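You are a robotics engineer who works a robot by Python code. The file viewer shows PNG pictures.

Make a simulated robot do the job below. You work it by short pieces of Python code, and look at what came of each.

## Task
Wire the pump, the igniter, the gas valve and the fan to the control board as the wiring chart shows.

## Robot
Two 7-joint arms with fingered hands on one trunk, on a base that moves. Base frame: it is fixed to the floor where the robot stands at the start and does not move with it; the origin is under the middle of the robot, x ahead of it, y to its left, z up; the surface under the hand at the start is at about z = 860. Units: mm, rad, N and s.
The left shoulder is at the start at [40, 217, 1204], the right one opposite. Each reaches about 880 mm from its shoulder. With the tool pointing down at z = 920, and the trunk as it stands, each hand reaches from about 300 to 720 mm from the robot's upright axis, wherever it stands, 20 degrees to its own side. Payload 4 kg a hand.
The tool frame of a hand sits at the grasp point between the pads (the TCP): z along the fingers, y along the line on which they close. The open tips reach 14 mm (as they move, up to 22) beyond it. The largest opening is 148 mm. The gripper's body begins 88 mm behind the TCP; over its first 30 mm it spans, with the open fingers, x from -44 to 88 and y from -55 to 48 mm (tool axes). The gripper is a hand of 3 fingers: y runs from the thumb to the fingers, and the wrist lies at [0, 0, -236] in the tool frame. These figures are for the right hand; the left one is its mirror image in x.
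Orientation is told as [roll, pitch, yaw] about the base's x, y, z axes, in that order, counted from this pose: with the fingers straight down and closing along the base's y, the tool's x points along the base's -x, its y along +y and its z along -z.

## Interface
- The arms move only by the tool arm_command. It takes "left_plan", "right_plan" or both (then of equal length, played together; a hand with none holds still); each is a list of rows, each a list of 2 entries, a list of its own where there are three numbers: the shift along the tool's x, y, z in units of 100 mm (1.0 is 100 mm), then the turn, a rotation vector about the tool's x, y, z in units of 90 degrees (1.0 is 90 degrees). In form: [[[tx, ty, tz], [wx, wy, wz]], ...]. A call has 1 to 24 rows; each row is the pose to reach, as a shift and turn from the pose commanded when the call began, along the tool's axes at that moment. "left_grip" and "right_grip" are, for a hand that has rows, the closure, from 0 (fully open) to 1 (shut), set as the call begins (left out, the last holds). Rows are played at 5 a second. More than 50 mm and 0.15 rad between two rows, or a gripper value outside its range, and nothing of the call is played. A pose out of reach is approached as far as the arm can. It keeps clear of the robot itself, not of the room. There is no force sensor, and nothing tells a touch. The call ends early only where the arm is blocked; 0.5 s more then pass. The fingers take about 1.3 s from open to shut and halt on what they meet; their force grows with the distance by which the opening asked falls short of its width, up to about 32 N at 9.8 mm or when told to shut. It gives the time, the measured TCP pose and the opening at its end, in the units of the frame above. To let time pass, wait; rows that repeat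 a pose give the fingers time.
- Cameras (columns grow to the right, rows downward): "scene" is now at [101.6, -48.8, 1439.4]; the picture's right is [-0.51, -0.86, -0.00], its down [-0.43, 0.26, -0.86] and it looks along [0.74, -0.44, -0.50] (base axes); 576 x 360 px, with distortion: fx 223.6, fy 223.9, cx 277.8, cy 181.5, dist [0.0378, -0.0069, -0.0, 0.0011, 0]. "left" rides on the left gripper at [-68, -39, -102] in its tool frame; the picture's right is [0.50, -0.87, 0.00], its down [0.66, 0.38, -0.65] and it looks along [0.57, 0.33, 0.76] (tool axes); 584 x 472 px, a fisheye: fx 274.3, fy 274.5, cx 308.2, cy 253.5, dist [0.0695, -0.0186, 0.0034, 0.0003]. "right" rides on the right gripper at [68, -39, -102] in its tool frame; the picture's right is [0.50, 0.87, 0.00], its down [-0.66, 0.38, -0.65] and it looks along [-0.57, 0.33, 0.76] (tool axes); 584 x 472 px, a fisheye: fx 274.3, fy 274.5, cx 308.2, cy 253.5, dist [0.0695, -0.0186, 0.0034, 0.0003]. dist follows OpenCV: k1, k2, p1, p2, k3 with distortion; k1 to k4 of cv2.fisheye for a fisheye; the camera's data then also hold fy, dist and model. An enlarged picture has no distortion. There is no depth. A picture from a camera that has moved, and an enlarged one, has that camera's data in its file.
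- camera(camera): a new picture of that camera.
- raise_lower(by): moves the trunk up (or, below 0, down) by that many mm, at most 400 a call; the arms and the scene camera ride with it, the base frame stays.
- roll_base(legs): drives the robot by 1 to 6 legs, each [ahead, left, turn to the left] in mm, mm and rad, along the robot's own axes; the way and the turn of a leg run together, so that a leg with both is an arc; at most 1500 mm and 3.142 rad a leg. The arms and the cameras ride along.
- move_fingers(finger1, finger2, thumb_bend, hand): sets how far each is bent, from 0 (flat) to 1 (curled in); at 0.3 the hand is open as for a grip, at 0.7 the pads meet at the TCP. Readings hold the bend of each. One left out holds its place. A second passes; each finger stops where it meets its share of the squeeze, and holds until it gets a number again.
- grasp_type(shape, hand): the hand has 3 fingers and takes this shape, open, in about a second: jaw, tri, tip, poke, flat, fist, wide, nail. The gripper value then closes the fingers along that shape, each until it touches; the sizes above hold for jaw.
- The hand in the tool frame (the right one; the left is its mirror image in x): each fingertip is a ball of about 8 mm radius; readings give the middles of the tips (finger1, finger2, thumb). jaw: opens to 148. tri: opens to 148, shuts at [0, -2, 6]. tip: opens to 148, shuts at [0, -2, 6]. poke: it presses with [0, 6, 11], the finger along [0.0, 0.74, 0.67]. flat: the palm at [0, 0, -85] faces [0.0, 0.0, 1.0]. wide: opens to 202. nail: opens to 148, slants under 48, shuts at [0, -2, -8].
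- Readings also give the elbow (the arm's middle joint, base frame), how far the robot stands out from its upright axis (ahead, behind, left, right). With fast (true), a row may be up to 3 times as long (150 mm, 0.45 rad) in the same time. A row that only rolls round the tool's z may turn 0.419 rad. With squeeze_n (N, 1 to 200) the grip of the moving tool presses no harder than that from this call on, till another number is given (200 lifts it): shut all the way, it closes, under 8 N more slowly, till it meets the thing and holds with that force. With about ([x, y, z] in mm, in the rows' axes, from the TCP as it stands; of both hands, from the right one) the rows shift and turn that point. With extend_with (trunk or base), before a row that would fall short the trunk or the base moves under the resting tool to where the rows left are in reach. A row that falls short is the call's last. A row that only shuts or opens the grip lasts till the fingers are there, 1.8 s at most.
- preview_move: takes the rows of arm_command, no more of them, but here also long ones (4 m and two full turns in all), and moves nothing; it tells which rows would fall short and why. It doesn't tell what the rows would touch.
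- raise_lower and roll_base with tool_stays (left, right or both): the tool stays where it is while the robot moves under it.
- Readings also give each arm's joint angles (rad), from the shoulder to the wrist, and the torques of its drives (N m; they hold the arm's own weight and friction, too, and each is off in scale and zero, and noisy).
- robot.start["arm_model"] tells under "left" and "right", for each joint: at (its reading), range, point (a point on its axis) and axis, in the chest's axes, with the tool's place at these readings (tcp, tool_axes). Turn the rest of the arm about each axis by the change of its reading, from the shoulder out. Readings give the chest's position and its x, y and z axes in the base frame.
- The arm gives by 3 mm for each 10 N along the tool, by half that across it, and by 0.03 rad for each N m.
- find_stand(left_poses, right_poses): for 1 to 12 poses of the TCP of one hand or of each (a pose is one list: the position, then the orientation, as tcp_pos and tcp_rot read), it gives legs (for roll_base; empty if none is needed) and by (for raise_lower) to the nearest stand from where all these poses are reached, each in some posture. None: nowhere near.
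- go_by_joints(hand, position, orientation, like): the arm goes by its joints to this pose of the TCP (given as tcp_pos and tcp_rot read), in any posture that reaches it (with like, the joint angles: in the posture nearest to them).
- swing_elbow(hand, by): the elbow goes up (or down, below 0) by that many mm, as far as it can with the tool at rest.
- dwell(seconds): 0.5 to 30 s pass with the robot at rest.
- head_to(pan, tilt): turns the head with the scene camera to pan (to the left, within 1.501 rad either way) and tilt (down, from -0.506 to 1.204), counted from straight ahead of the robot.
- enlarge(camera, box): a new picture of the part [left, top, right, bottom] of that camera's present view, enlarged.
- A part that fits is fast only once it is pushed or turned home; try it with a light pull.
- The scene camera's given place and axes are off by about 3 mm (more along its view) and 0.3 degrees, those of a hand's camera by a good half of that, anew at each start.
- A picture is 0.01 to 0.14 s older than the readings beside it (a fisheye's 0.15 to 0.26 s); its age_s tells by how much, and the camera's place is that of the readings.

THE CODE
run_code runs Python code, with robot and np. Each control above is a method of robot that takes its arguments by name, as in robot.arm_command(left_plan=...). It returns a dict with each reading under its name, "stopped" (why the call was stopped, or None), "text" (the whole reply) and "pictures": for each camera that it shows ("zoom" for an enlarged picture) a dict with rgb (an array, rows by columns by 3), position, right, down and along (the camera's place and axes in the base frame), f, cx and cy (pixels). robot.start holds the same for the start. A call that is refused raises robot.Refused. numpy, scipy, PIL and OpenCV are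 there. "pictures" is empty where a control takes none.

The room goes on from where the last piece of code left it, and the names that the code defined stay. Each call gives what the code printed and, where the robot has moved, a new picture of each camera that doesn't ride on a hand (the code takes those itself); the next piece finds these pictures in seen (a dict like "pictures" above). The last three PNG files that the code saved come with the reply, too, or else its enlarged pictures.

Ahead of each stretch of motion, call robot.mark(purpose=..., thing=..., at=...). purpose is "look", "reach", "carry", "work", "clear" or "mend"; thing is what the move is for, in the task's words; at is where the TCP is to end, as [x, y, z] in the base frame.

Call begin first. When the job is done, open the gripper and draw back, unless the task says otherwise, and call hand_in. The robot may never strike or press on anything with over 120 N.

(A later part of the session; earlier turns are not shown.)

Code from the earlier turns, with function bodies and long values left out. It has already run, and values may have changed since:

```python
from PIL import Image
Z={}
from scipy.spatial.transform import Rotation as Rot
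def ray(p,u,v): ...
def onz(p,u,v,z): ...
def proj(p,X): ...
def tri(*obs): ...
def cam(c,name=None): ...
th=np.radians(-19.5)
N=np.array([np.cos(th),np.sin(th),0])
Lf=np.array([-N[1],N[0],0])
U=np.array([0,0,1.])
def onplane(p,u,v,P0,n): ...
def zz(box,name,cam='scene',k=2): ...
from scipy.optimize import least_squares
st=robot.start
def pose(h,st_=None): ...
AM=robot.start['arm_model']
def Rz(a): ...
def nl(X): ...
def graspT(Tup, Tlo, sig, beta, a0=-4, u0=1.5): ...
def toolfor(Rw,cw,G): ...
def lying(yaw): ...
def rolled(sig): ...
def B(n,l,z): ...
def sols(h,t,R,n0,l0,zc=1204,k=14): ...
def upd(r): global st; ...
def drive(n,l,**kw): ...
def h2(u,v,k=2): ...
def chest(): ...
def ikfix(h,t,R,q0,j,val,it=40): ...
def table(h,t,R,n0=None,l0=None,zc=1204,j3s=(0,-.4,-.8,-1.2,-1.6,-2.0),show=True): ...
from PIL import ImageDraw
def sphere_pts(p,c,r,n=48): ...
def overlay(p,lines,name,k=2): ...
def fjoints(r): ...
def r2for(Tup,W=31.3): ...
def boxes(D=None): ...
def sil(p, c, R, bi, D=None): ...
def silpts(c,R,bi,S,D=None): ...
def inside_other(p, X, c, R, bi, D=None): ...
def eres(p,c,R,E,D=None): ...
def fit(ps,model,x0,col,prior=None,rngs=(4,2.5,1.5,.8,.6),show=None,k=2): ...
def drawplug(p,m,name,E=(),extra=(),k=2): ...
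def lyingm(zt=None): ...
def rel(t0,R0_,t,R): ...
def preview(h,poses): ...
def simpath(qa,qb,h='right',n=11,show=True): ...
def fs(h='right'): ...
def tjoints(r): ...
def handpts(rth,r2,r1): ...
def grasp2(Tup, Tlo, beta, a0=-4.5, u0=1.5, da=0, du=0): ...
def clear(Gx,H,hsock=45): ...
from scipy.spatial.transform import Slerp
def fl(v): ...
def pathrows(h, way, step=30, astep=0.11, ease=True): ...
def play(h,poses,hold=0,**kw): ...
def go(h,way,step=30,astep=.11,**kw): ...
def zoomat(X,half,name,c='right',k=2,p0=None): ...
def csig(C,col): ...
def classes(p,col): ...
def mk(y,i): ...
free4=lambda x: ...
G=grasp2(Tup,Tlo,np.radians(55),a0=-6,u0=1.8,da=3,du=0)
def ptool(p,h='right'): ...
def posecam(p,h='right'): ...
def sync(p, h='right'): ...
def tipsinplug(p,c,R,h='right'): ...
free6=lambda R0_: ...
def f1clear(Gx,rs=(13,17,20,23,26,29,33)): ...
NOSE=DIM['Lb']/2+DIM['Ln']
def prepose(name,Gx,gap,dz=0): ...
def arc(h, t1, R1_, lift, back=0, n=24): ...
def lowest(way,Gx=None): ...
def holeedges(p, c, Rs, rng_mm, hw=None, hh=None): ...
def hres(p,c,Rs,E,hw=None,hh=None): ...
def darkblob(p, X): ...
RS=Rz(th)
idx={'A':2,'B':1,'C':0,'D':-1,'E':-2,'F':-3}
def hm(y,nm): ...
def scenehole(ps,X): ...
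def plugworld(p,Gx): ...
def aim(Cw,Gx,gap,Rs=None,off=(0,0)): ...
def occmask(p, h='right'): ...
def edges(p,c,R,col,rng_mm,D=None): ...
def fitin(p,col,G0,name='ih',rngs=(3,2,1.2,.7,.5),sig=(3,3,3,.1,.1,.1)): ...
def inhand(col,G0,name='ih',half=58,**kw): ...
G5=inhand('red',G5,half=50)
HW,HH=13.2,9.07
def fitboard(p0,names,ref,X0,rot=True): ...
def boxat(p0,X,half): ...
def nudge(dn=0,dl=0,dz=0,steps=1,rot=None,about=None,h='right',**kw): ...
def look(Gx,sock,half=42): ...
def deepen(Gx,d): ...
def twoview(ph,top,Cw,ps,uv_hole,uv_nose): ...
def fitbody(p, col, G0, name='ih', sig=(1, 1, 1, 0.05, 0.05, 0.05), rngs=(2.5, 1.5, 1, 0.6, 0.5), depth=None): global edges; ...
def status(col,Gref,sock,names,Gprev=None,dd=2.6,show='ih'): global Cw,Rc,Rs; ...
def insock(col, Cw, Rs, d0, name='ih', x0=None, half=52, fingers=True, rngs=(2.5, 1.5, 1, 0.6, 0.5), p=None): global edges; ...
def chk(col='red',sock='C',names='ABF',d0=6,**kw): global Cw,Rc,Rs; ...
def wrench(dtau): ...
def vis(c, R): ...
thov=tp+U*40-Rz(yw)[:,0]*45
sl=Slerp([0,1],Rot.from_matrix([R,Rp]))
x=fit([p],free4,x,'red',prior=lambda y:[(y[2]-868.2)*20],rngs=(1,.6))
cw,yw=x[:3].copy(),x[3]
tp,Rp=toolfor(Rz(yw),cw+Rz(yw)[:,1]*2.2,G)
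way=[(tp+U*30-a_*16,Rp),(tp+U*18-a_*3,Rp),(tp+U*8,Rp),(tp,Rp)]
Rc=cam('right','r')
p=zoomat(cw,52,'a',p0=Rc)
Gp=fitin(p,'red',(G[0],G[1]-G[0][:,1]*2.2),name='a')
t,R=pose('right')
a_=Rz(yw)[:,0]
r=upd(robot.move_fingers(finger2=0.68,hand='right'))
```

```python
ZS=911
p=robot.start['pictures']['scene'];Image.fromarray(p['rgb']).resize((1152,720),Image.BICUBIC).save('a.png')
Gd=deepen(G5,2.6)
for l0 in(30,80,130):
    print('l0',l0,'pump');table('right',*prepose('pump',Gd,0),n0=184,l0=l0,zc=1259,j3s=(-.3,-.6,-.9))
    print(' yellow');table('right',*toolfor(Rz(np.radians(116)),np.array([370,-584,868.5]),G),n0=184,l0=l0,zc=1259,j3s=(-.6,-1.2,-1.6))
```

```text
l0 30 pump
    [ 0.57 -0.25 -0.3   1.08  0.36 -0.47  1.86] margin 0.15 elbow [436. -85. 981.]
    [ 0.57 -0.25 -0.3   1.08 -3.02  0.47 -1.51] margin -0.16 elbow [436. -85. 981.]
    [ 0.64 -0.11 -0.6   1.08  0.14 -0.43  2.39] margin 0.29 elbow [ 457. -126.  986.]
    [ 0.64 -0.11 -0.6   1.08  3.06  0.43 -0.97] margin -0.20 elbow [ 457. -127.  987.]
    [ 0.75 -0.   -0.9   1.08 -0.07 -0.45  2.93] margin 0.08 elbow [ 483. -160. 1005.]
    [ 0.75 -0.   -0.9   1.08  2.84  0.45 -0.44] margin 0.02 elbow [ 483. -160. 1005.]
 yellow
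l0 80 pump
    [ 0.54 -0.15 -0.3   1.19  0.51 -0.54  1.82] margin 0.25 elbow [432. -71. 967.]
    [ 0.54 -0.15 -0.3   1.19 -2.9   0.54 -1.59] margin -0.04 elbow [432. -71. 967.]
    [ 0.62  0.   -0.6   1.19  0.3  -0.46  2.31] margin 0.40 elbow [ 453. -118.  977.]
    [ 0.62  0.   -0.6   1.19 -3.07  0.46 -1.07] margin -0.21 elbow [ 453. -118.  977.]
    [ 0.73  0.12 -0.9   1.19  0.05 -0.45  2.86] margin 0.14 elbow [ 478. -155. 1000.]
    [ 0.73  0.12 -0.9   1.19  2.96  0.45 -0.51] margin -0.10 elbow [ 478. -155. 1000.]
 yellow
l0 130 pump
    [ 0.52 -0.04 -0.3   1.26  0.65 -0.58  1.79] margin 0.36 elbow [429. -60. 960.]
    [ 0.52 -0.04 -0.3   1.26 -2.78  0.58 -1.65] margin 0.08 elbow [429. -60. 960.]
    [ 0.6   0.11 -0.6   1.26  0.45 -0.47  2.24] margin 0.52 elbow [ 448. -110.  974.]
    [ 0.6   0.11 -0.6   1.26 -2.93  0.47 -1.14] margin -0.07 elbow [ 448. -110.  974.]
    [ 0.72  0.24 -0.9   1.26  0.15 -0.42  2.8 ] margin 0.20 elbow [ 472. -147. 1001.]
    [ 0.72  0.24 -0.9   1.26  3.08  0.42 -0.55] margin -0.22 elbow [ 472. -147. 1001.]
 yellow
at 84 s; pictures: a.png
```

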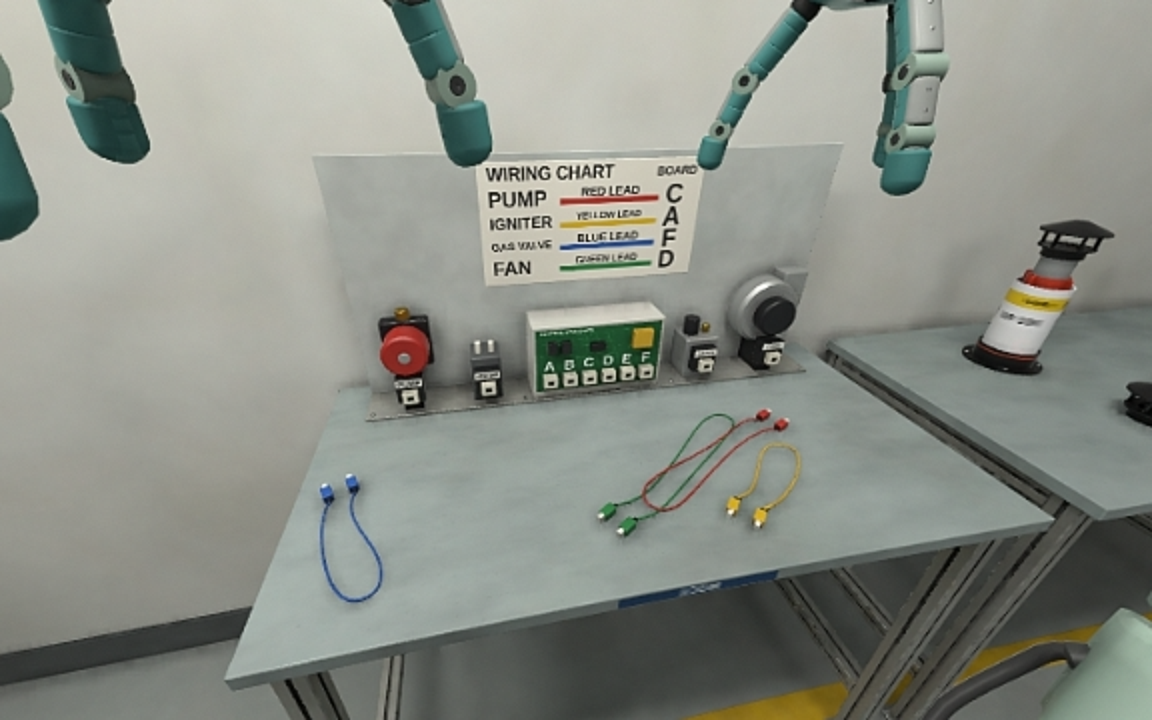

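```python
print(np.array(AM['right']['range']).T)
ty,Ry=toolfor(Rz(np.radians(116)),np.array([370,-584,868.5]),G);print(nl(ty),Rz(-th)@Ry)
for l0 in(-450,-300,-150,0,100):
    print('l0',l0);table('right',ty,Ry,n0=184,l0=l0,zc=1259,j3s=(.4,0,-.4,-.8,-1.2,-1.6))
```

```text
[[-1.15 -0.4  -2.57  0.03 -2.86 -2.86 -3.  ]
 [ 2.97  2.57  2.57  2.51  2.86  2.86  3.  ]]
[ 539.89 -439.83  877.25] [[-0.84  0.22 -0.5 ]
 [-0.19  0.74  0.65]
 [ 0.51  0.64 -0.57]]
l0 -450
    [ 0.46  0.11 -0.4   1.54  2.35 -2.56  0.3 ] margin 0.30 elbow [ 407. -695.  946.]
    [ 0.46  0.11 -0.4   1.54 -2.85  2.56  1.38] margin 0.01 elbow [ 407. -695.  946.]
    [ 0.61  0.34 -0.8   1.54  2.26 -1.96 -0.05] margin 0.60 elbow [ 441. -766.  986.]
    [ 0.61  0.34 -0.8   1.54 -2.17  1.96  1.8 ] margin 0.70 elbow [ 441. -766.  986.]
    [ 0.83  0.47 -1.2   1.54  2.33 -1.56 -0.29] margin 0.53 elbow [ 479. -804. 1041.]
    [ 0.83  0.47 -1.2   1.54 -1.73  1.56  1.93] margin 0.87 elbow [ 479. -804. 1041.]
    [ 1.07  0.5  -1.6   1.54  2.5  -1.24 -0.54] margin 0.37 elbow [ 514. -815. 1100.]
    [ 1.07  0.5  -1.6   1.54 -1.33  1.24  1.92] margin 0.91 elbow [ 514. -815. 1100.]
l0 -300
    [ 0.46  0.47 -0.4   1.53  2.62 -2.55  0.14] margin 0.25 elbow [ 392. -670.  976.]
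    [ 0.46  0.47 -0.4   1.53 -2.57  2.55  1.23] margin 0.29 elbow [ 392. -670.  976.]
    [ 0.61  0.66 -0.8   1.53  2.51 -2.03 -0.25] margin 0.35 elbow [ 412. -723. 1027.]
    [ 0.61  0.66 -0.8   1.53 -1.99  2.03  1.53] margin 0.83 elbow [ 412. -723. 1027.]
    [ 0.83  0.77 -1.2   1.53  2.56 -1.7  -0.5 ] margin 0.30 elbow [ 436. -749. 1079.]
    [ 0.83  0.77 -1.2   1.53 -1.62  1.71  1.6 ] margin 0.98 elbow [ 437. -749. 1079.]
    [ 1.07  0.8  -1.6   1.53  2.68 -1.46 -0.72] margin 0.19 elbow [ 463. -755. 1128.]
    [ 1.07  0.8  -1.6   1.53 -1.31  1.46  1.58] margin 0.97 elbow [ 463. -755. 1128.]
l0 -150
    [ 0.49  0.72 -0.4   1.29  2.91 -2.77 -0.  ] margin -0.05 elbow [ 379. -598. 1027.]
    [ 0.49  0.72 -0.4   1.29 -2.66  2.77  0.71] margin 0.09 elbow [ 379. -598. 1027.]
    [ 0.64  0.87 -0.8   1.29  2.76 -2.28 -0.45] margin 0.10 elbow [ 388. -631. 1072.]
    [ 0.64  0.87 -0.8   1.29 -2.04  2.28  1.04] margin 0.58 elbow [ 388. -631. 1072.]
    [ 0.84  0.95 -1.2   1.29  2.8  -2.01 -0.69] margin 0.07 elbow [ 403. -646. 1113.]
    [ 0.84  0.95 -1.2   1.29 -1.68  2.01  1.11] margin 0.85 elbow [ 403. -646. 1113.]
    [ 1.07  0.98 -1.6   1.29  2.88 -1.82 -0.89] margin -0.02 elbow [ 422. -650. 1150.]
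    [ 1.07  0.97 -1.6   1.29 -1.4   1.82  1.1 ] margin 0.97 elbow [ 422. -650. 1150.]
l0 0
    [ 0.93  0.91 -1.2   0.65  3.08 -2.63 -0.77] margin -0.22 elbow [ 424. -486. 1122.]
    [ 0.93  0.91 -1.2   0.65 -2.24  2.63  0.2 ] margin 0.23 elbow [ 424. -486. 1122.]
    [ 1.06  0.92 -1.6   0.65 -3.1  -2.43 -0.99] margin -0.24 elbow [ 433. -488. 1142.]
    [ 1.06  0.92 -1.6   0.65 -1.82  2.43  0.29] margin 0.43 elbow [ 434. -488. 1142.]
l0 100
at 84 s; pictures: none, as the robot has not moved
```

```python
t,R=pose('right');tq,Rq=prepose('pump',Gd,30,0);print(nl(tq))
sl=Slerp([0,1],Rot.from_matrix([R,Rq]));S=lambda s:sl(s).as_matrix()
way=[(t+U*14,R),(t+U*45,R),(B(765,-560,990),S(.15)),(B(785,-460,1070),S(.4)),(B(795,-300,1100),S(.7)),(B(800,-110,1080),S(.93))]
for w in way[2:]:
    print(nl(w[0]));table('right',*w,j3s=(-.3,-.6))
rows=pathrows('right',way,step=36,astep=.12);print(len(rows));r=preview('right',rows)
```

```text
[865.27 129.27 928.2 ]
[ 765. -560.  990.]
    [ 0.62  0.34 -0.3   1.76  0.6  -2.44  2.81] margin 0.19 elbow [ 449. -496.  993.]
    [ 0.62  0.34 -0.3   1.76  1.85  2.44 -2.22] margin 0.42 elbow [ 449. -496.  993.]
    [ 0.73  0.54 -0.6   1.76  0.98 -2.57 -3.07] margin -0.07 elbow [ 457. -557. 1036.]
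    [ 0.73  0.54 -0.6   1.76  2.04  2.57 -2.01] margin 0.29 elbow [ 457. -557. 1036.]
[ 785. -460. 1070.]
    [ 0.73  0.3  -0.3   1.99  0.99 -2.58  3.  ] margin 0.00 elbow [ 480. -483. 1017.]
    [ 0.73  0.3  -0.3   1.99  2.04  2.58 -2.24] margin 0.28 elbow [ 480. -483. 1017.]
    [ 0.85  0.54 -0.6   1.99  1.22 -2.51 -2.98] margin 0.02 elbow [ 484. -555. 1067.]
    [ 0.85  0.54 -0.6   1.99  2.37  2.51 -1.83] margin 0.35 elbow [ 484. -555. 1067.]
[ 795. -300. 1100.]
    [ 0.67  0.09 -0.3   2.1   0.81 -2.16  2.8 ] margin 0.21 elbow [ 474. -405.  992.]
    [ 0.67  0.09 -0.3   2.1   2.45  2.16 -1.84] margin 0.41 elbow [ 474. -406.  992.]
    [ 0.81  0.36 -0.6   2.1   0.94 -2.06  3.13] margin -0.12 elbow [ 493. -495. 1037.]
    [ 0.81  0.36 -0.6   2.1   2.69  2.06 -1.41] margin 0.17 elbow [ 493. -495. 1037.]
[ 800. -110. 1080.]
    [ 0.46 -0.33 -0.3   1.9   0.35 -1.43  2.28] margin 0.07 elbow [ 402. -256.  966.]
    [ 0.46 -0.33 -0.3   1.9   2.67  1.43 -1.68] margin 0.07 elbow [ 402. -257.  966.]
    [ 0.6  -0.04 -0.6   1.9   0.41 -1.45  2.73] margin 0.27 elbow [ 451. -352.  974.]
    [ 0.6  -0.04 -0.6   1.9   2.71  1.45 -1.25] margin 0.15 elbow [ 451. -352.  974.]
18
every row is in reach
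right fingertips at the last pose, as now bent (base frame): [[729.0, -395.0, 1093.0], [716.0, -373.0, 1049.0], [721.0, -365.0, 1077.0]]
at 84 s; pictures: scene
```

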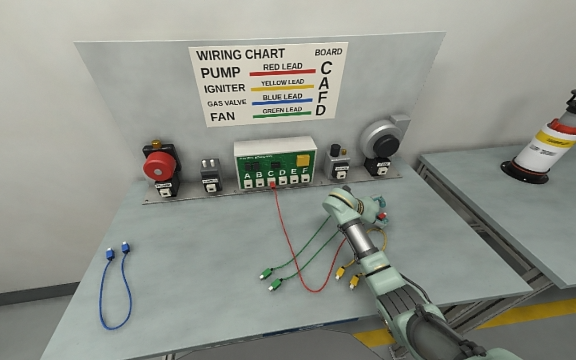

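```python
way=[(t+U*14,R),(t+U*45,S(.03)),(B(768,-570,980),S(.3)),(B(790,-480,1050),S(.62)),(B(800,-310,1085),S(.88)),(B(805,-110,1070),S(1))]
for w in way[2:]:
    print(nl(w[0]));table('right',*w,j3s=(-.4,))
rows=pathrows('right',way,step=36,astep=.12);print(len(rows));r=robot.preview_move(right_plan=[rel(t,R,*w) for w in rows]);print(r['text'])
if 'every row' in r['text']:
    robot.mark(purpose='carry',thing='second plug of the red lead, to the pump',at=fl(tq))
    r=play('right',rows);print(r['stopped'])
    G2=inhand('red',G5,name='a');f1clear(G2,rs=(33,))
    zz([200,160,400,310],'b')
```

```text
[ 768. -570.  980.]
    [ 0.57  0.6  -0.4   1.88  0.82 -2.15  2.89] margin 0.12 elbow [ 415. -581. 1017.]
    [ 0.57  0.6  -0.4   1.88  2.46  2.15 -1.75] margin 0.40 elbow [ 415. -581. 1017.]
[ 790. -480. 1050.]
    [ 0.61  0.73 -0.4   2.05  0.98 -1.72  2.83] margin 0.17 elbow [ 409. -617. 1046.]
    [ 0.61  0.73 -0.4   2.05  3.07  1.72 -1.36] margin -0.21 elbow [ 409. -617. 1046.]
[ 800. -310. 1085.]
    [ 0.59  0.43 -0.4   2.09  0.83 -1.48  2.72] margin 0.29 elbow [ 434. -524.  994.]
    [ 0.59  0.43 -0.4   2.09  3.12  1.48 -1.28] margin -0.26 elbow [ 434. -524.  994.]
[ 805. -110. 1070.]
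    [ 0.47 -0.15 -0.4   1.87  0.43 -1.23  2.36] margin 0.25 elbow [ 412. -316.  952.]
    [ 0.47 -0.15 -0.4   1.87  2.89  1.23 -1.46] margin -0.03 elbow [ 412. -317.  952.]
21
every row is in reach
right fingertips at the last pose, as now bent (base frame): [[735.0, -396.0, 1083.0], [723.0, -373.0, 1039.0], [725.0, -366.0, 1068.0]]
t 89.1 at [ 802.8  -108.01 1066.  ] err [-2.2   1.99 -4.  ] rot err deg [ 0.01 -0.13  0.47] q [ 0.44 -0.18 -0.38  1.89  0.44 -1.23  2.31] elbow z 945.7
None
fit n [76] rms [0.05]
plug in tool [-10.08   3.04  14.62] turn [-7.   -3.42 12.03] tips in plug [ 20.45  23.39  28.13  -6.26 -12.66   2.65  -3.43  15.98   1.77]
wrist elevation 21.1, lean 54.2
33 tip [20.16 22.97 28.56] face, own, next housing [-2.06  8.33  1.57]
at 89 s; pictures: scene, araw.png, a0.png, b.png
```

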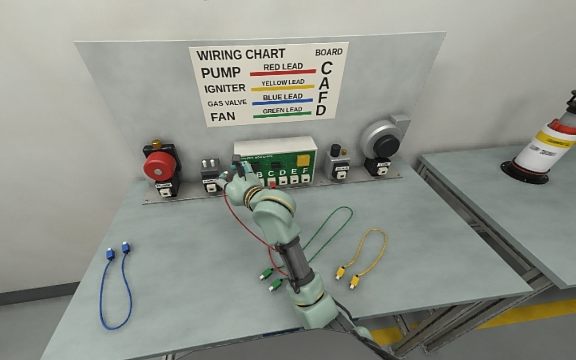

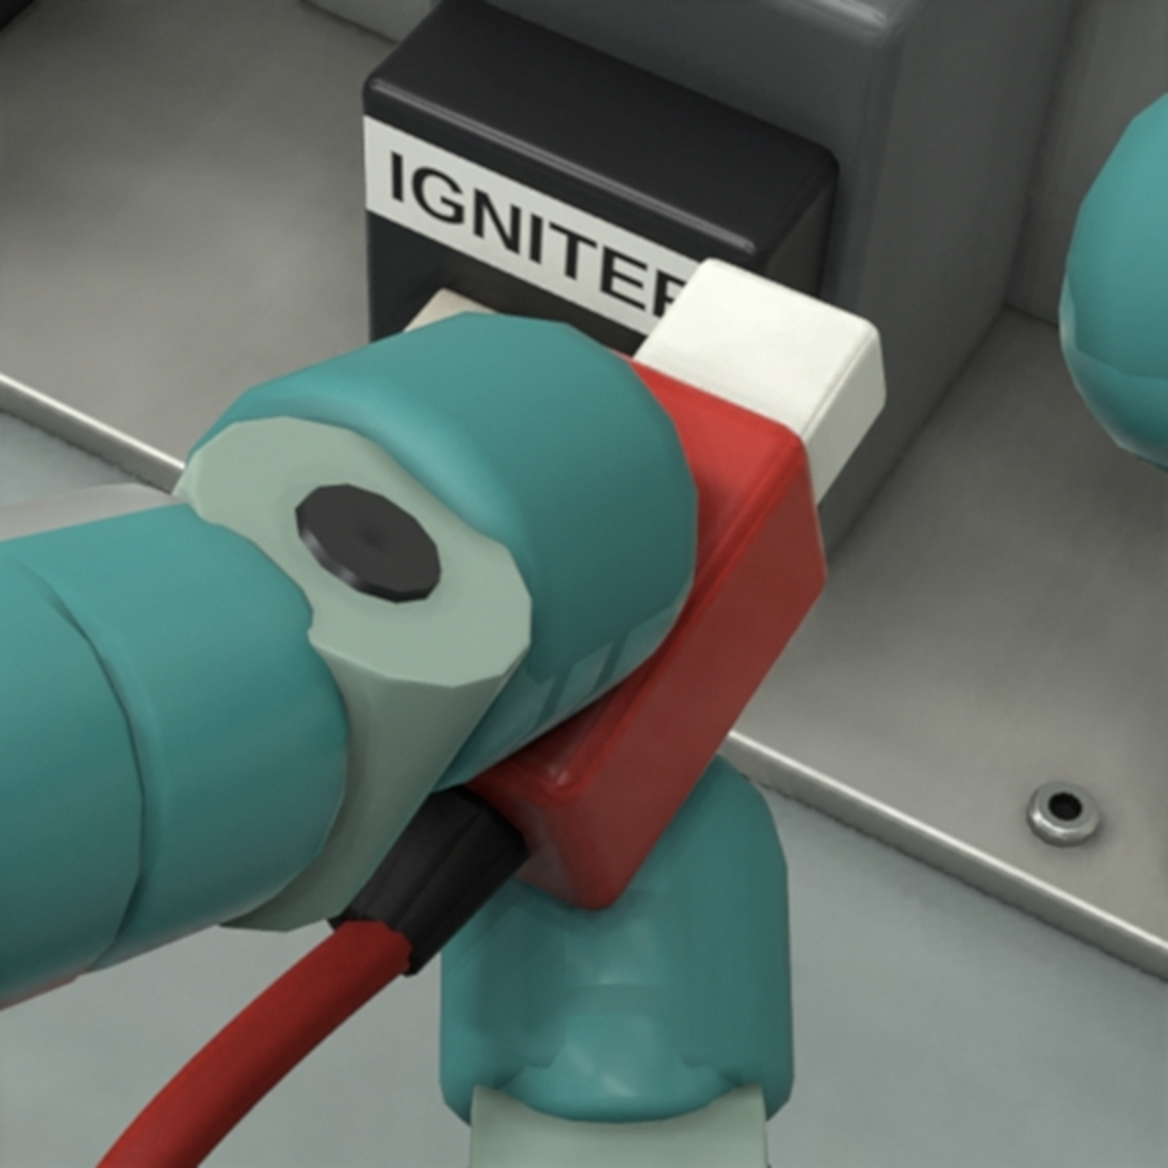

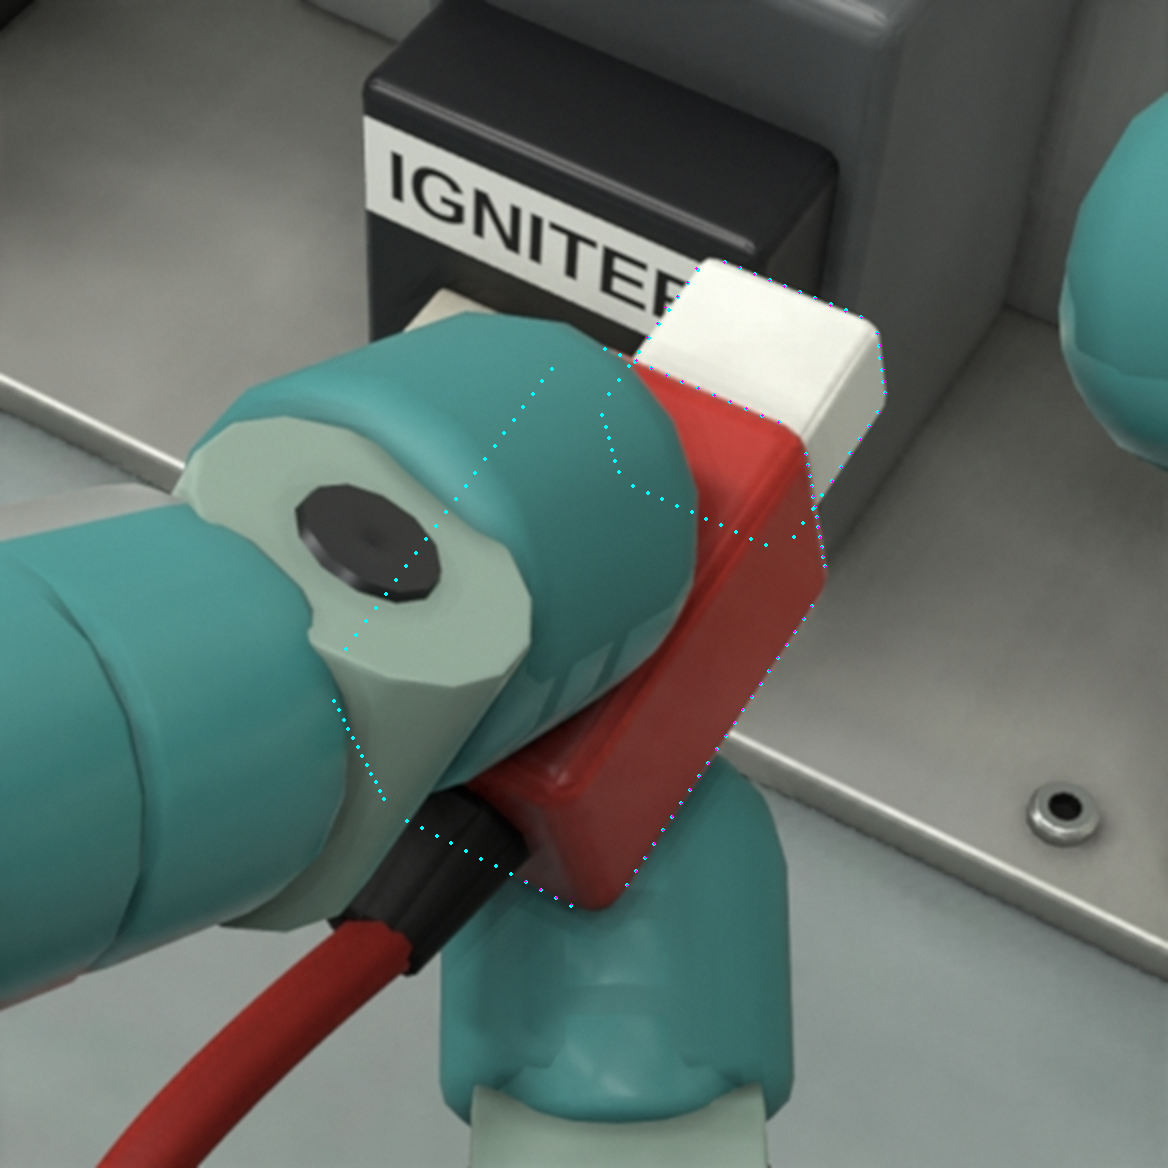

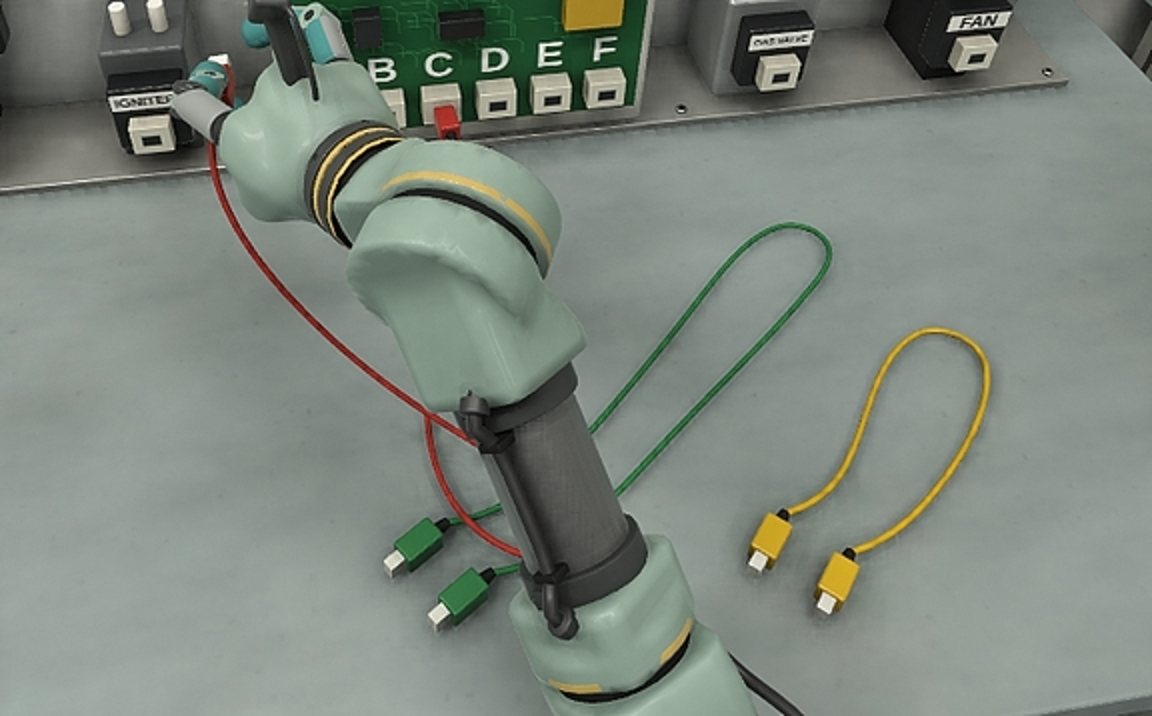

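```python
r=drive(184,70);print(r['stopped'],nl(pose('right')[0]))
G3=inhand('red',G2,name='a');f1clear(G3,rs=(33,))
Rc=cam('right','r')
zz([200,150,440,310],'b')
```

```text
base [179.85  72.7    0.  ] -19.7670439320134
None [ 803.43  126.87 1066.3 ]
fit n [75] rms [0.08]
plug in tool [-10.13   3.1   14.77] turn [-0.18 -0.02 -0.28] tips in plug [ 20.25  23.52  28.25  -6.29 -12.57   2.67  -3.61  16.08   1.87]
wrist elevation 20.8, lean 54.2
33 tip [19.96 23.1  28.68] face, own, next housing [-1.86  8.51  1.69]
at 92 s; pictures: scene, a0.png, r.png, b.png
```

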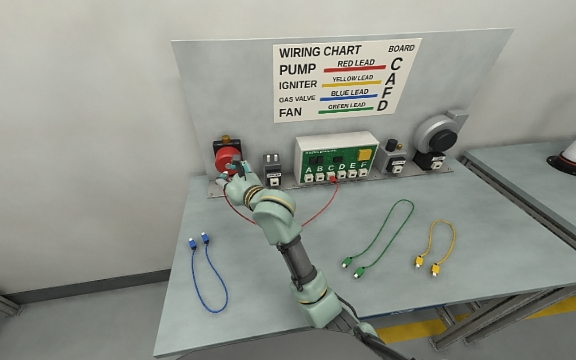

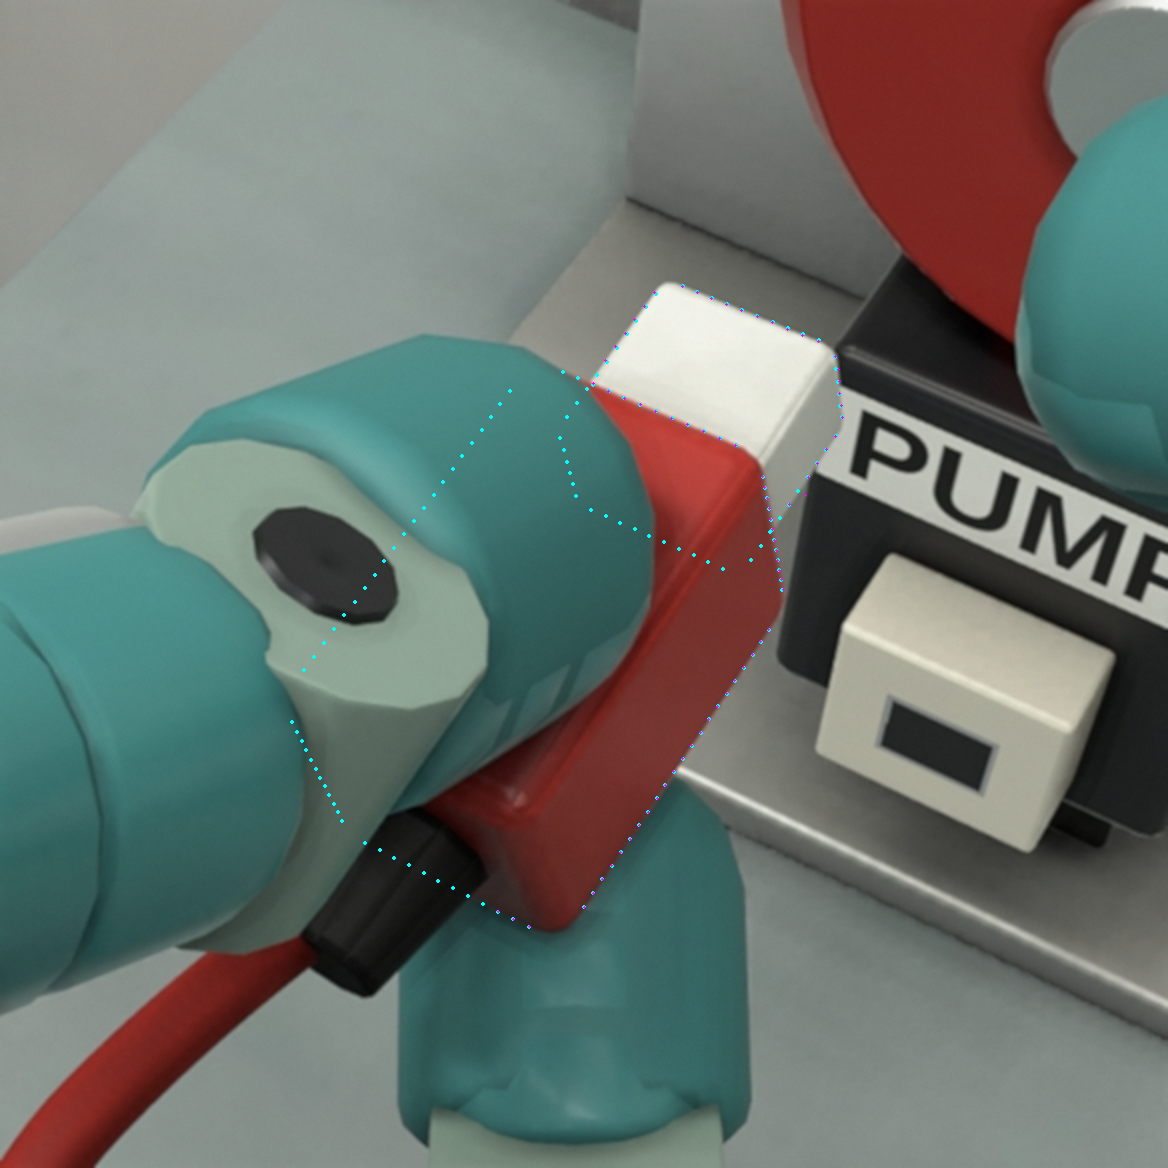

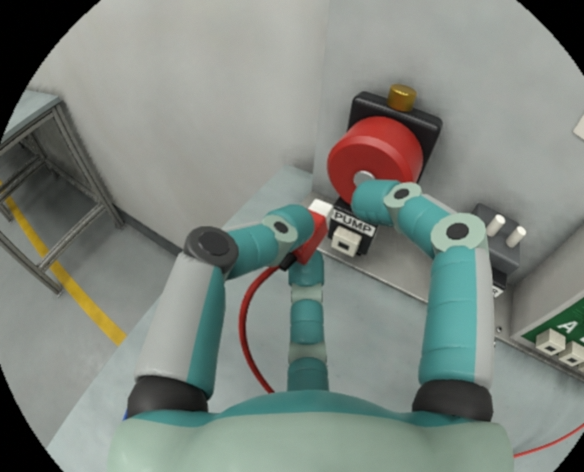

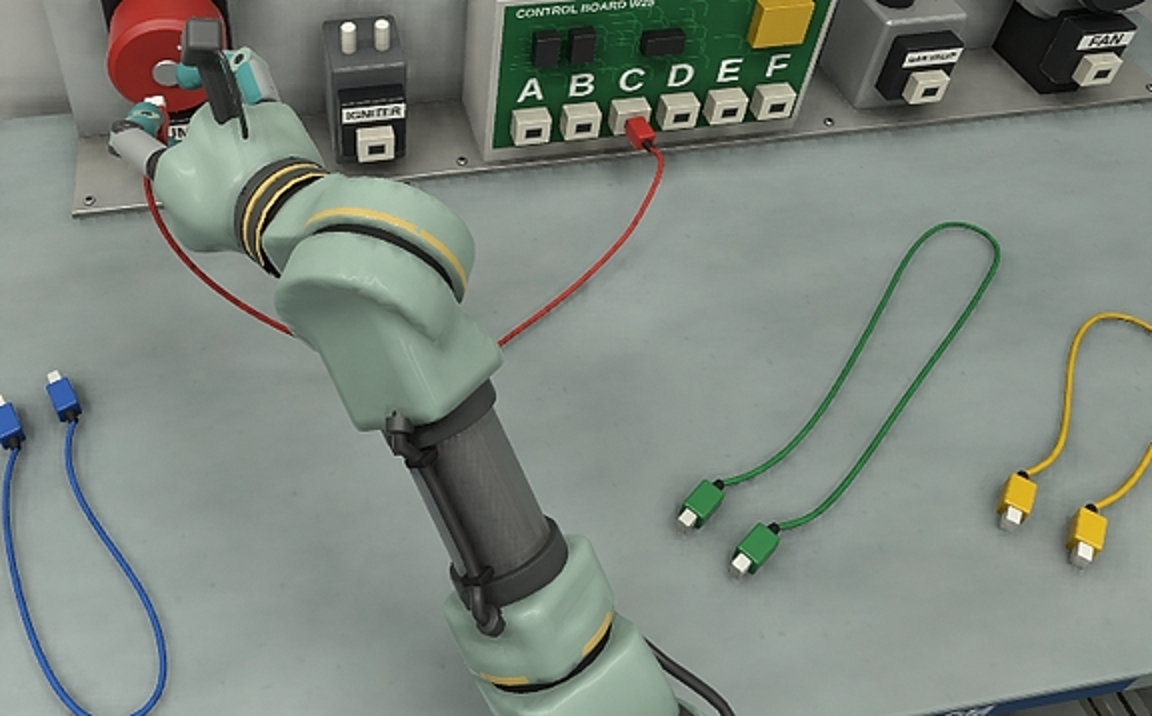

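```python
def holeview(p0,X,half=26):
    p=robot.enlarge(camera='right',box=boxat(p0,X,half))['pictures']['zoom'];return p,darkblob(p,X)
def fithole(p,uv,X0,Rs=RS,prior=0.0):
    # one hole, its turn known; depth from its size
    o,d=ray(p,*uv);c=o+d*((X0-o)@d)/(d@d)
    for rg in(1.2,.6,.4):
        E=holeedges(p,c,Rs,rg);r_=least_squares(lambda y:np.r_[hres(p,y,Rs,E),(y-X0)*prior],c,loss='soft_l1',f_scale=.1);c=r_.x
    print('hole n',len(E),'rms %.3f'%np.sqrt(np.mean(r_.fun[:-3]**2)),nl(c),'dist %.1f'%np.linalg.norm(c-p['position']));return c
Xp=B(927.5,136,911.3);pv,uv=holeview(Rc,Xp)
print('on n',nl(onplane(pv,*uv,Xp,N)),'on z',nl(onz(pv,*uv,911.3)));c=fithole(pv,uv,Xp);V1=(pv,*proj(pv,c)[0])
for nm in 'AB':
    X=B(927.5,-249.3+44*idx[nm],911.3);p_,uv_=holeview(Rc,X);print(nm,'on n',nl(onplane(p_,*uv_,X,N)),'on z',nl(onz(p_,*uv_,911.3)))
print(Rz(-th)@RS)
```

```text
on n [927.5  136.72 908.17] on z [925.14 136.2  911.3 ]
hole n 44 rms 0.051 [923.59 135.87 913.27] dist 321.3
A on n [ 927.5  -160.09  910.54] on z [ 926.92 -159.34  911.3 ]
B on n [ 927.5  -204.02  910.94] on z [ 927.22 -203.6   911.3 ]
[[ 1. -0.  0.]
 [-0.  1.  0.]
 [ 0.  0.  1.]]
at 92 s; pictures: 321_zoom.png, 322_zoom.png, 323_zoom.png
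```

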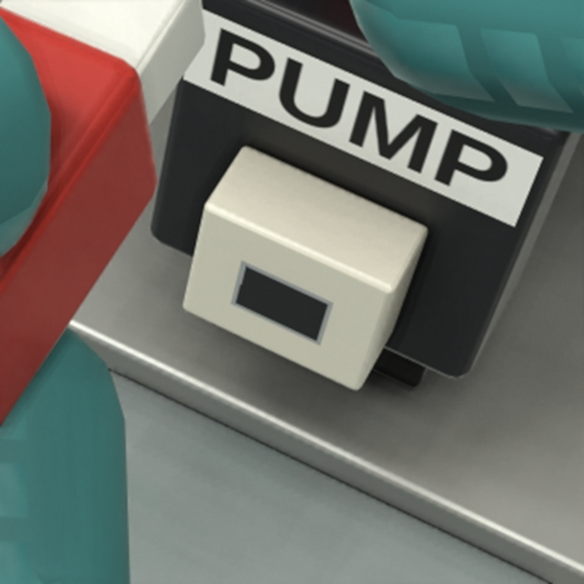

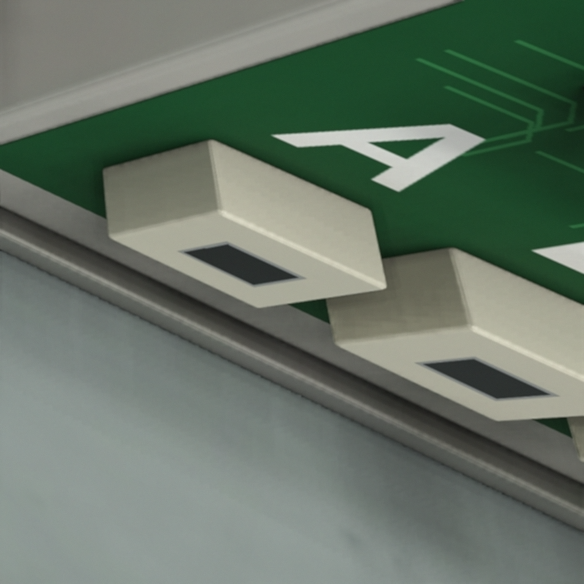

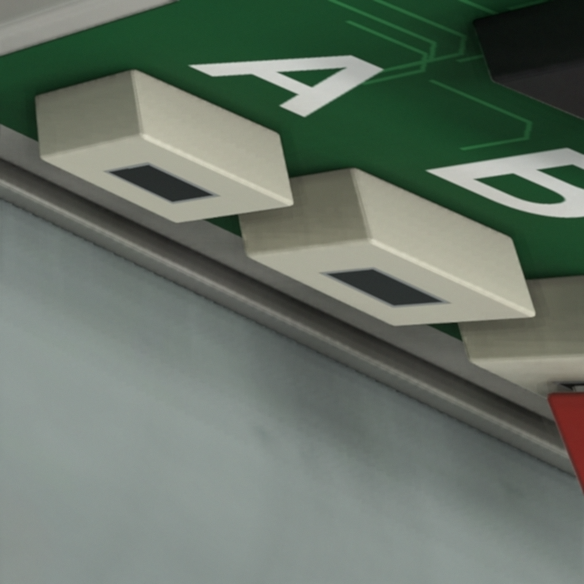

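```python
X,e=tri((Rc,364,180),(Z['b'],*h2(166,73)));print('hub',nl(X),e)
for uv in[(330,170),(423,165),(375,117),(345,205)]: print(uv,nl(onplane(Rc,*uv,X,N)))
Cw=B(925.5,136.3,911);Gd=deepen(G3,2.6)
for gap in(22,-5):
    t_,R_=aim(Cw,Gd,gap);H=handpts(5.6,26,33)
    print(gap,{k:(nl(t_+R_@c).round(),r) for k,(c,r) in H.items() if not k.startswith('body')})
table('right',*aim(Cw,Gd,0),j3s=(-.3,-.6))
```

```text
hub [947.07 137.65 991.83] [3.1, 3.1]
(330, 170) [947.07 175.98 990.78]
(423, 165) [ 947.07   91.49 1037.28]
(375, 117) [ 947.07  143.15 1063.49]
(345, 205) [947.07 151.99 952.27]
22 {'thbase': (array([791.,  99., 983.]), 13), 'thpip': (array([831., 132., 965.]), 10.5), 'thdip': (array([855., 130., 945.]), 9.5), 'thtip': (array([875., 133., 929.]), 8), 'f2base': (array([787.,  70., 930.]), 13), 'f2pip': (array([821.,  98., 897.]), 10.5), 'f2dip': (array([847., 115., 896.]), 9.5), 'f2tip': (array([868., 127., 901.]), 8), 'f1base': (array([823.,  49., 973.]), 13), 'f1pip': (array([874.,  64., 961.]), 10.5), 'f1dip': (array([892.,  87., 948.]), 9.5), 'f1tip': (array([900., 107., 936.]), 8), 'cam': (array([ 826.,   76., 1036.]), 24)}
-5 {'thbase': (array([818.,  99., 983.]), 13), 'thpip': (array([858., 132., 965.]), 10.5), 'thdip': (array([882., 130., 945.]), 9.5), 'thtip': (array([902., 133., 929.]), 8), 'f2base': (array([814.,  70., 930.]), 13), 'f2pip': (array([848.,  98., 897.]), 10.5), 'f2dip': (array([874., 115., 896.]), 9.5), 'f2tip': (array([895., 127., 901.]), 8), 'f1base': (array([850.,  49., 973.]), 13), 'f1pip': (array([901.,  64., 961.]), 10.5), 'f1dip': (array([919.,  87., 948.]), 9.5), 'f1tip': (array([927., 107., 936.]), 8), 'cam': (array([ 853.,   76., 1036.]), 24)}
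    [ 0.6  -0.12 -0.3   1.18  0.74 -0.76  1.96] margin 0.28 elbow [453. -90. 980.]
    [ 0.6  -0.12 -0.3   1.18 -2.79  0.76 -1.57] margin 0.07 elbow [453. -90. 980.]
    [ 0.68  0.03 -0.6   1.18  0.7  -0.62  2.26] margin 0.43 elbow [ 473. -137.  992.]
    [ 0.68  0.03 -0.6   1.18 -2.76  0.62 -1.2 ] margin 0.10 elbow [ 473. -137.  992.]
at 92 s; pictures: none, as the robot has not moved
```

```python
t1,R1=aim(Cw,Gd,20);t,R=pose('right');sl=Slerp([0,1],Rot.from_matrix([R,R1]))
way=[(t+(t1-t)*s_-N*22*np.sin(np.pi*s_),sl(min(1,s_*1.2)).as_matrix()) for s_ in np.linspace(0,1,9)[1:]]
robot.mark(purpose='carry',thing='second plug of the red lead, to the pump',at=fl(t1))
r=go('right',way,step=28);print(r['stopped'])
G4=inhand('red',G3,name='a')
Rc=cam('right','r');pv,uv=holeview(Rc,Cw,32);c=fithole(pv,uv,Cw);V2=(pv,*proj(pv,c)[0]);X,e=tri(V1,V2);print('tri',nl(X),e)
for dd in(0,2.6):
    c_,R_=plugworld(Rc,deepen(G4,dd));print(dd,'nose - hole',nl(c_+R_[:,0]*NOSE-c))
ps=zoomat(Cw-N*10-U*8,10,'b','scene')
```

```text
t 94.1 at [876.26 124.33 927.1 ] err [ 0.7  -1.65 -0.34] rot err deg [-0.15 -0.21 -0.22] q [ 0.56 -0.05 -0.42  1.31  0.67 -0.76  2.16] elbow z 965.8
None
fit n [70] rms [0.07]
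plug in tool [-10.21   3.22  14.99] turn [-1.03 -1.76 -1.14] tips in plug [ 20.49  23.63  28.12  -6.12 -12.54   2.7   -4.02  16.17   2.35]
hole n 44 rms 0.045 [924.02 133.17 912.36] dist 167.1
tri [931.17 137.59 903.16] [0.0, 0.0]
0 nose - hole [-18.37  -1.08   0.19]
2.6 nose - hole [-17.09  -0.11  -1.86]
at 94 s; pictures: scene, a0.png, r.png, b.png
```

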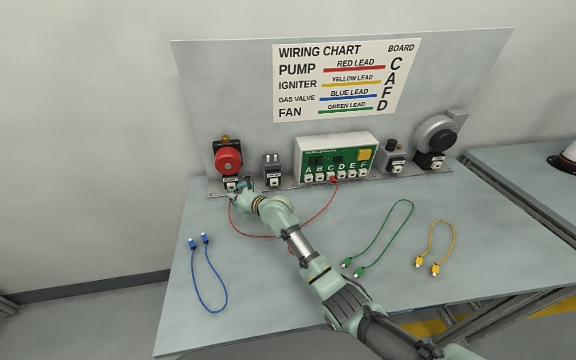

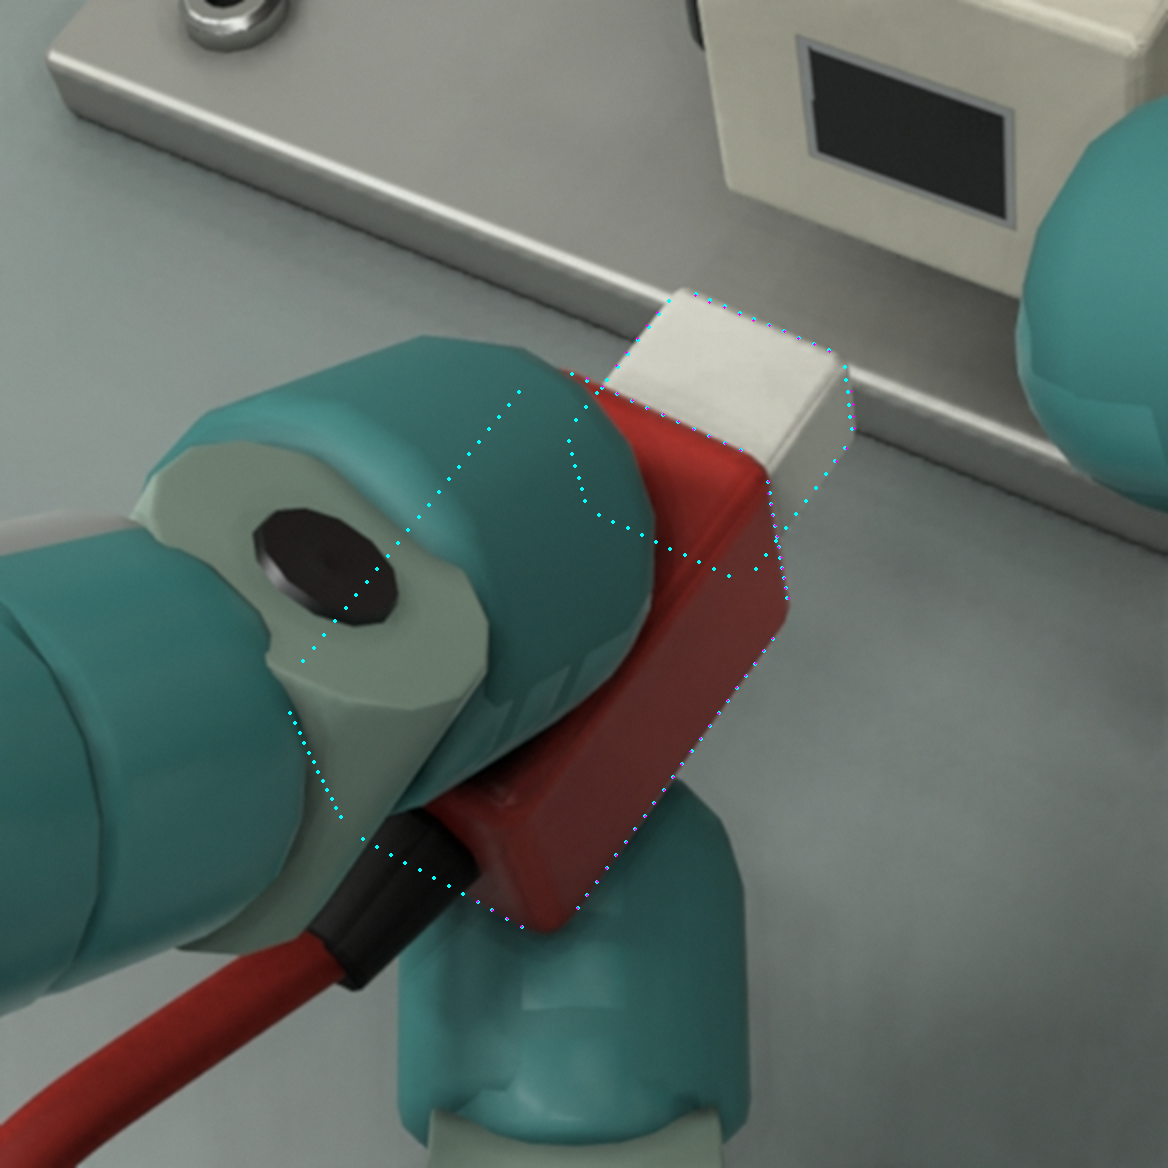

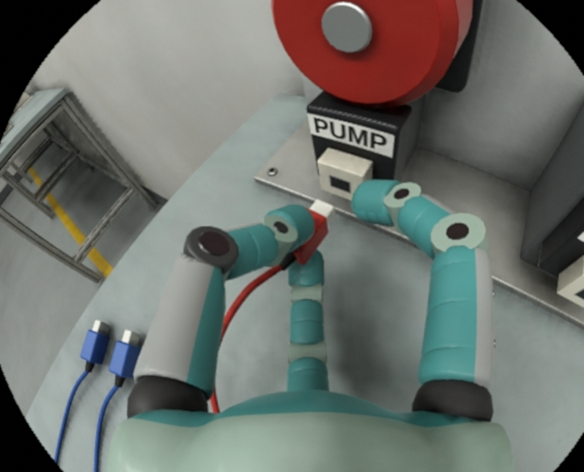

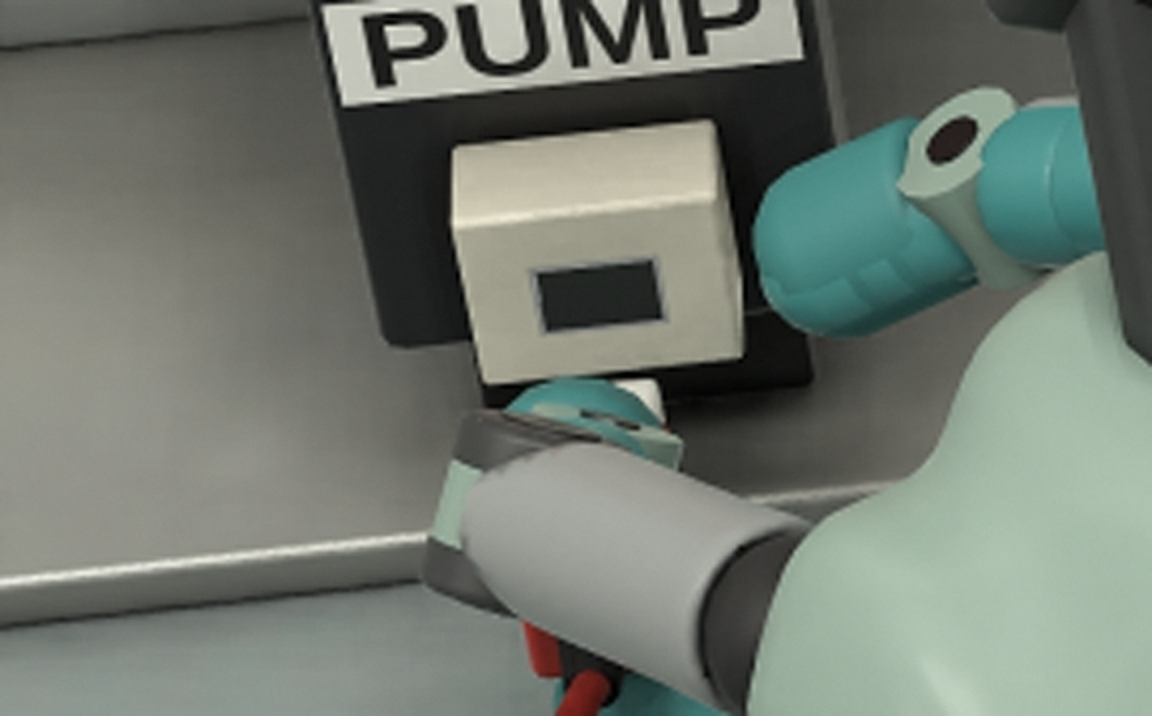

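```python
def scenefit(Gx,Cw_,Rc_,hole=None,ds=(0,2.6,5),half=8,name='b',shift=None):
    # the scene camera is shifted so that its hole matches Cw_; the nose's outline is drawn for each depth
    p0=robot.camera(camera='scene')['pictures']['scene']
    if shift is None:
        Hs=Cw_ if hole is None else hole
        ps=robot.enlarge(camera='scene',box=(lambda u,v:fl([u-16,v-10,u+16,v+10]))(*proj(p0,Hs-U*7)[0]))['pictures']['zoom']
        shift=Hs-scenehole(ps,Hs-U*9)
    c_,R_=plugworld(Rc_,Gx);X=c_+R_[:,0]*NOSE
    u,v=proj(p0,(X+Cw_)/2-shift)[0];ps=dict(robot.enlarge(camera='scene',box=fl([u-half*1.6,v-half,u+half*1.6,v+half]))['pictures']['zoom']);ps['position']=ps['position']+shift
    k=2;im=Image.fromarray(ps['rgb']);im=im.resize((im.width*k,im.height*k),Image.BICUBIC);d=ImageDraw.Draw(im)
    for dd,colr in zip(ds,('red','lime','blue','yellow')):
        c_,R_=plugworld(Rc_,deepen(Gx,dd));P,_=silpts(c_,R_,1,sil(ps,c_,R_,1))
        for u,v in proj(ps,P)*k+.5: d.ellipse([u-1.2,v-1.2,u+1.2,v+1.2],fill=colr)
    d.line([tuple(x) for x in proj(ps,np.array([Cw_+Lf*a*HW/2+U*b*HH/2 for a,b in((1,1),(-1,1),(-1,-1),(1,-1),(1,1))]))*k+.5],fill='cyan')
    im.save(name+'.png');Z[name]=ps;print('scene shift',nl(shift));return shift
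Cw=c.copy();SH=scenefit(G4,Cw,Rc,half=7)
```

```text
scene shift [-0.   -0.41  7.97]
at 94 s; pictures: b.png
```

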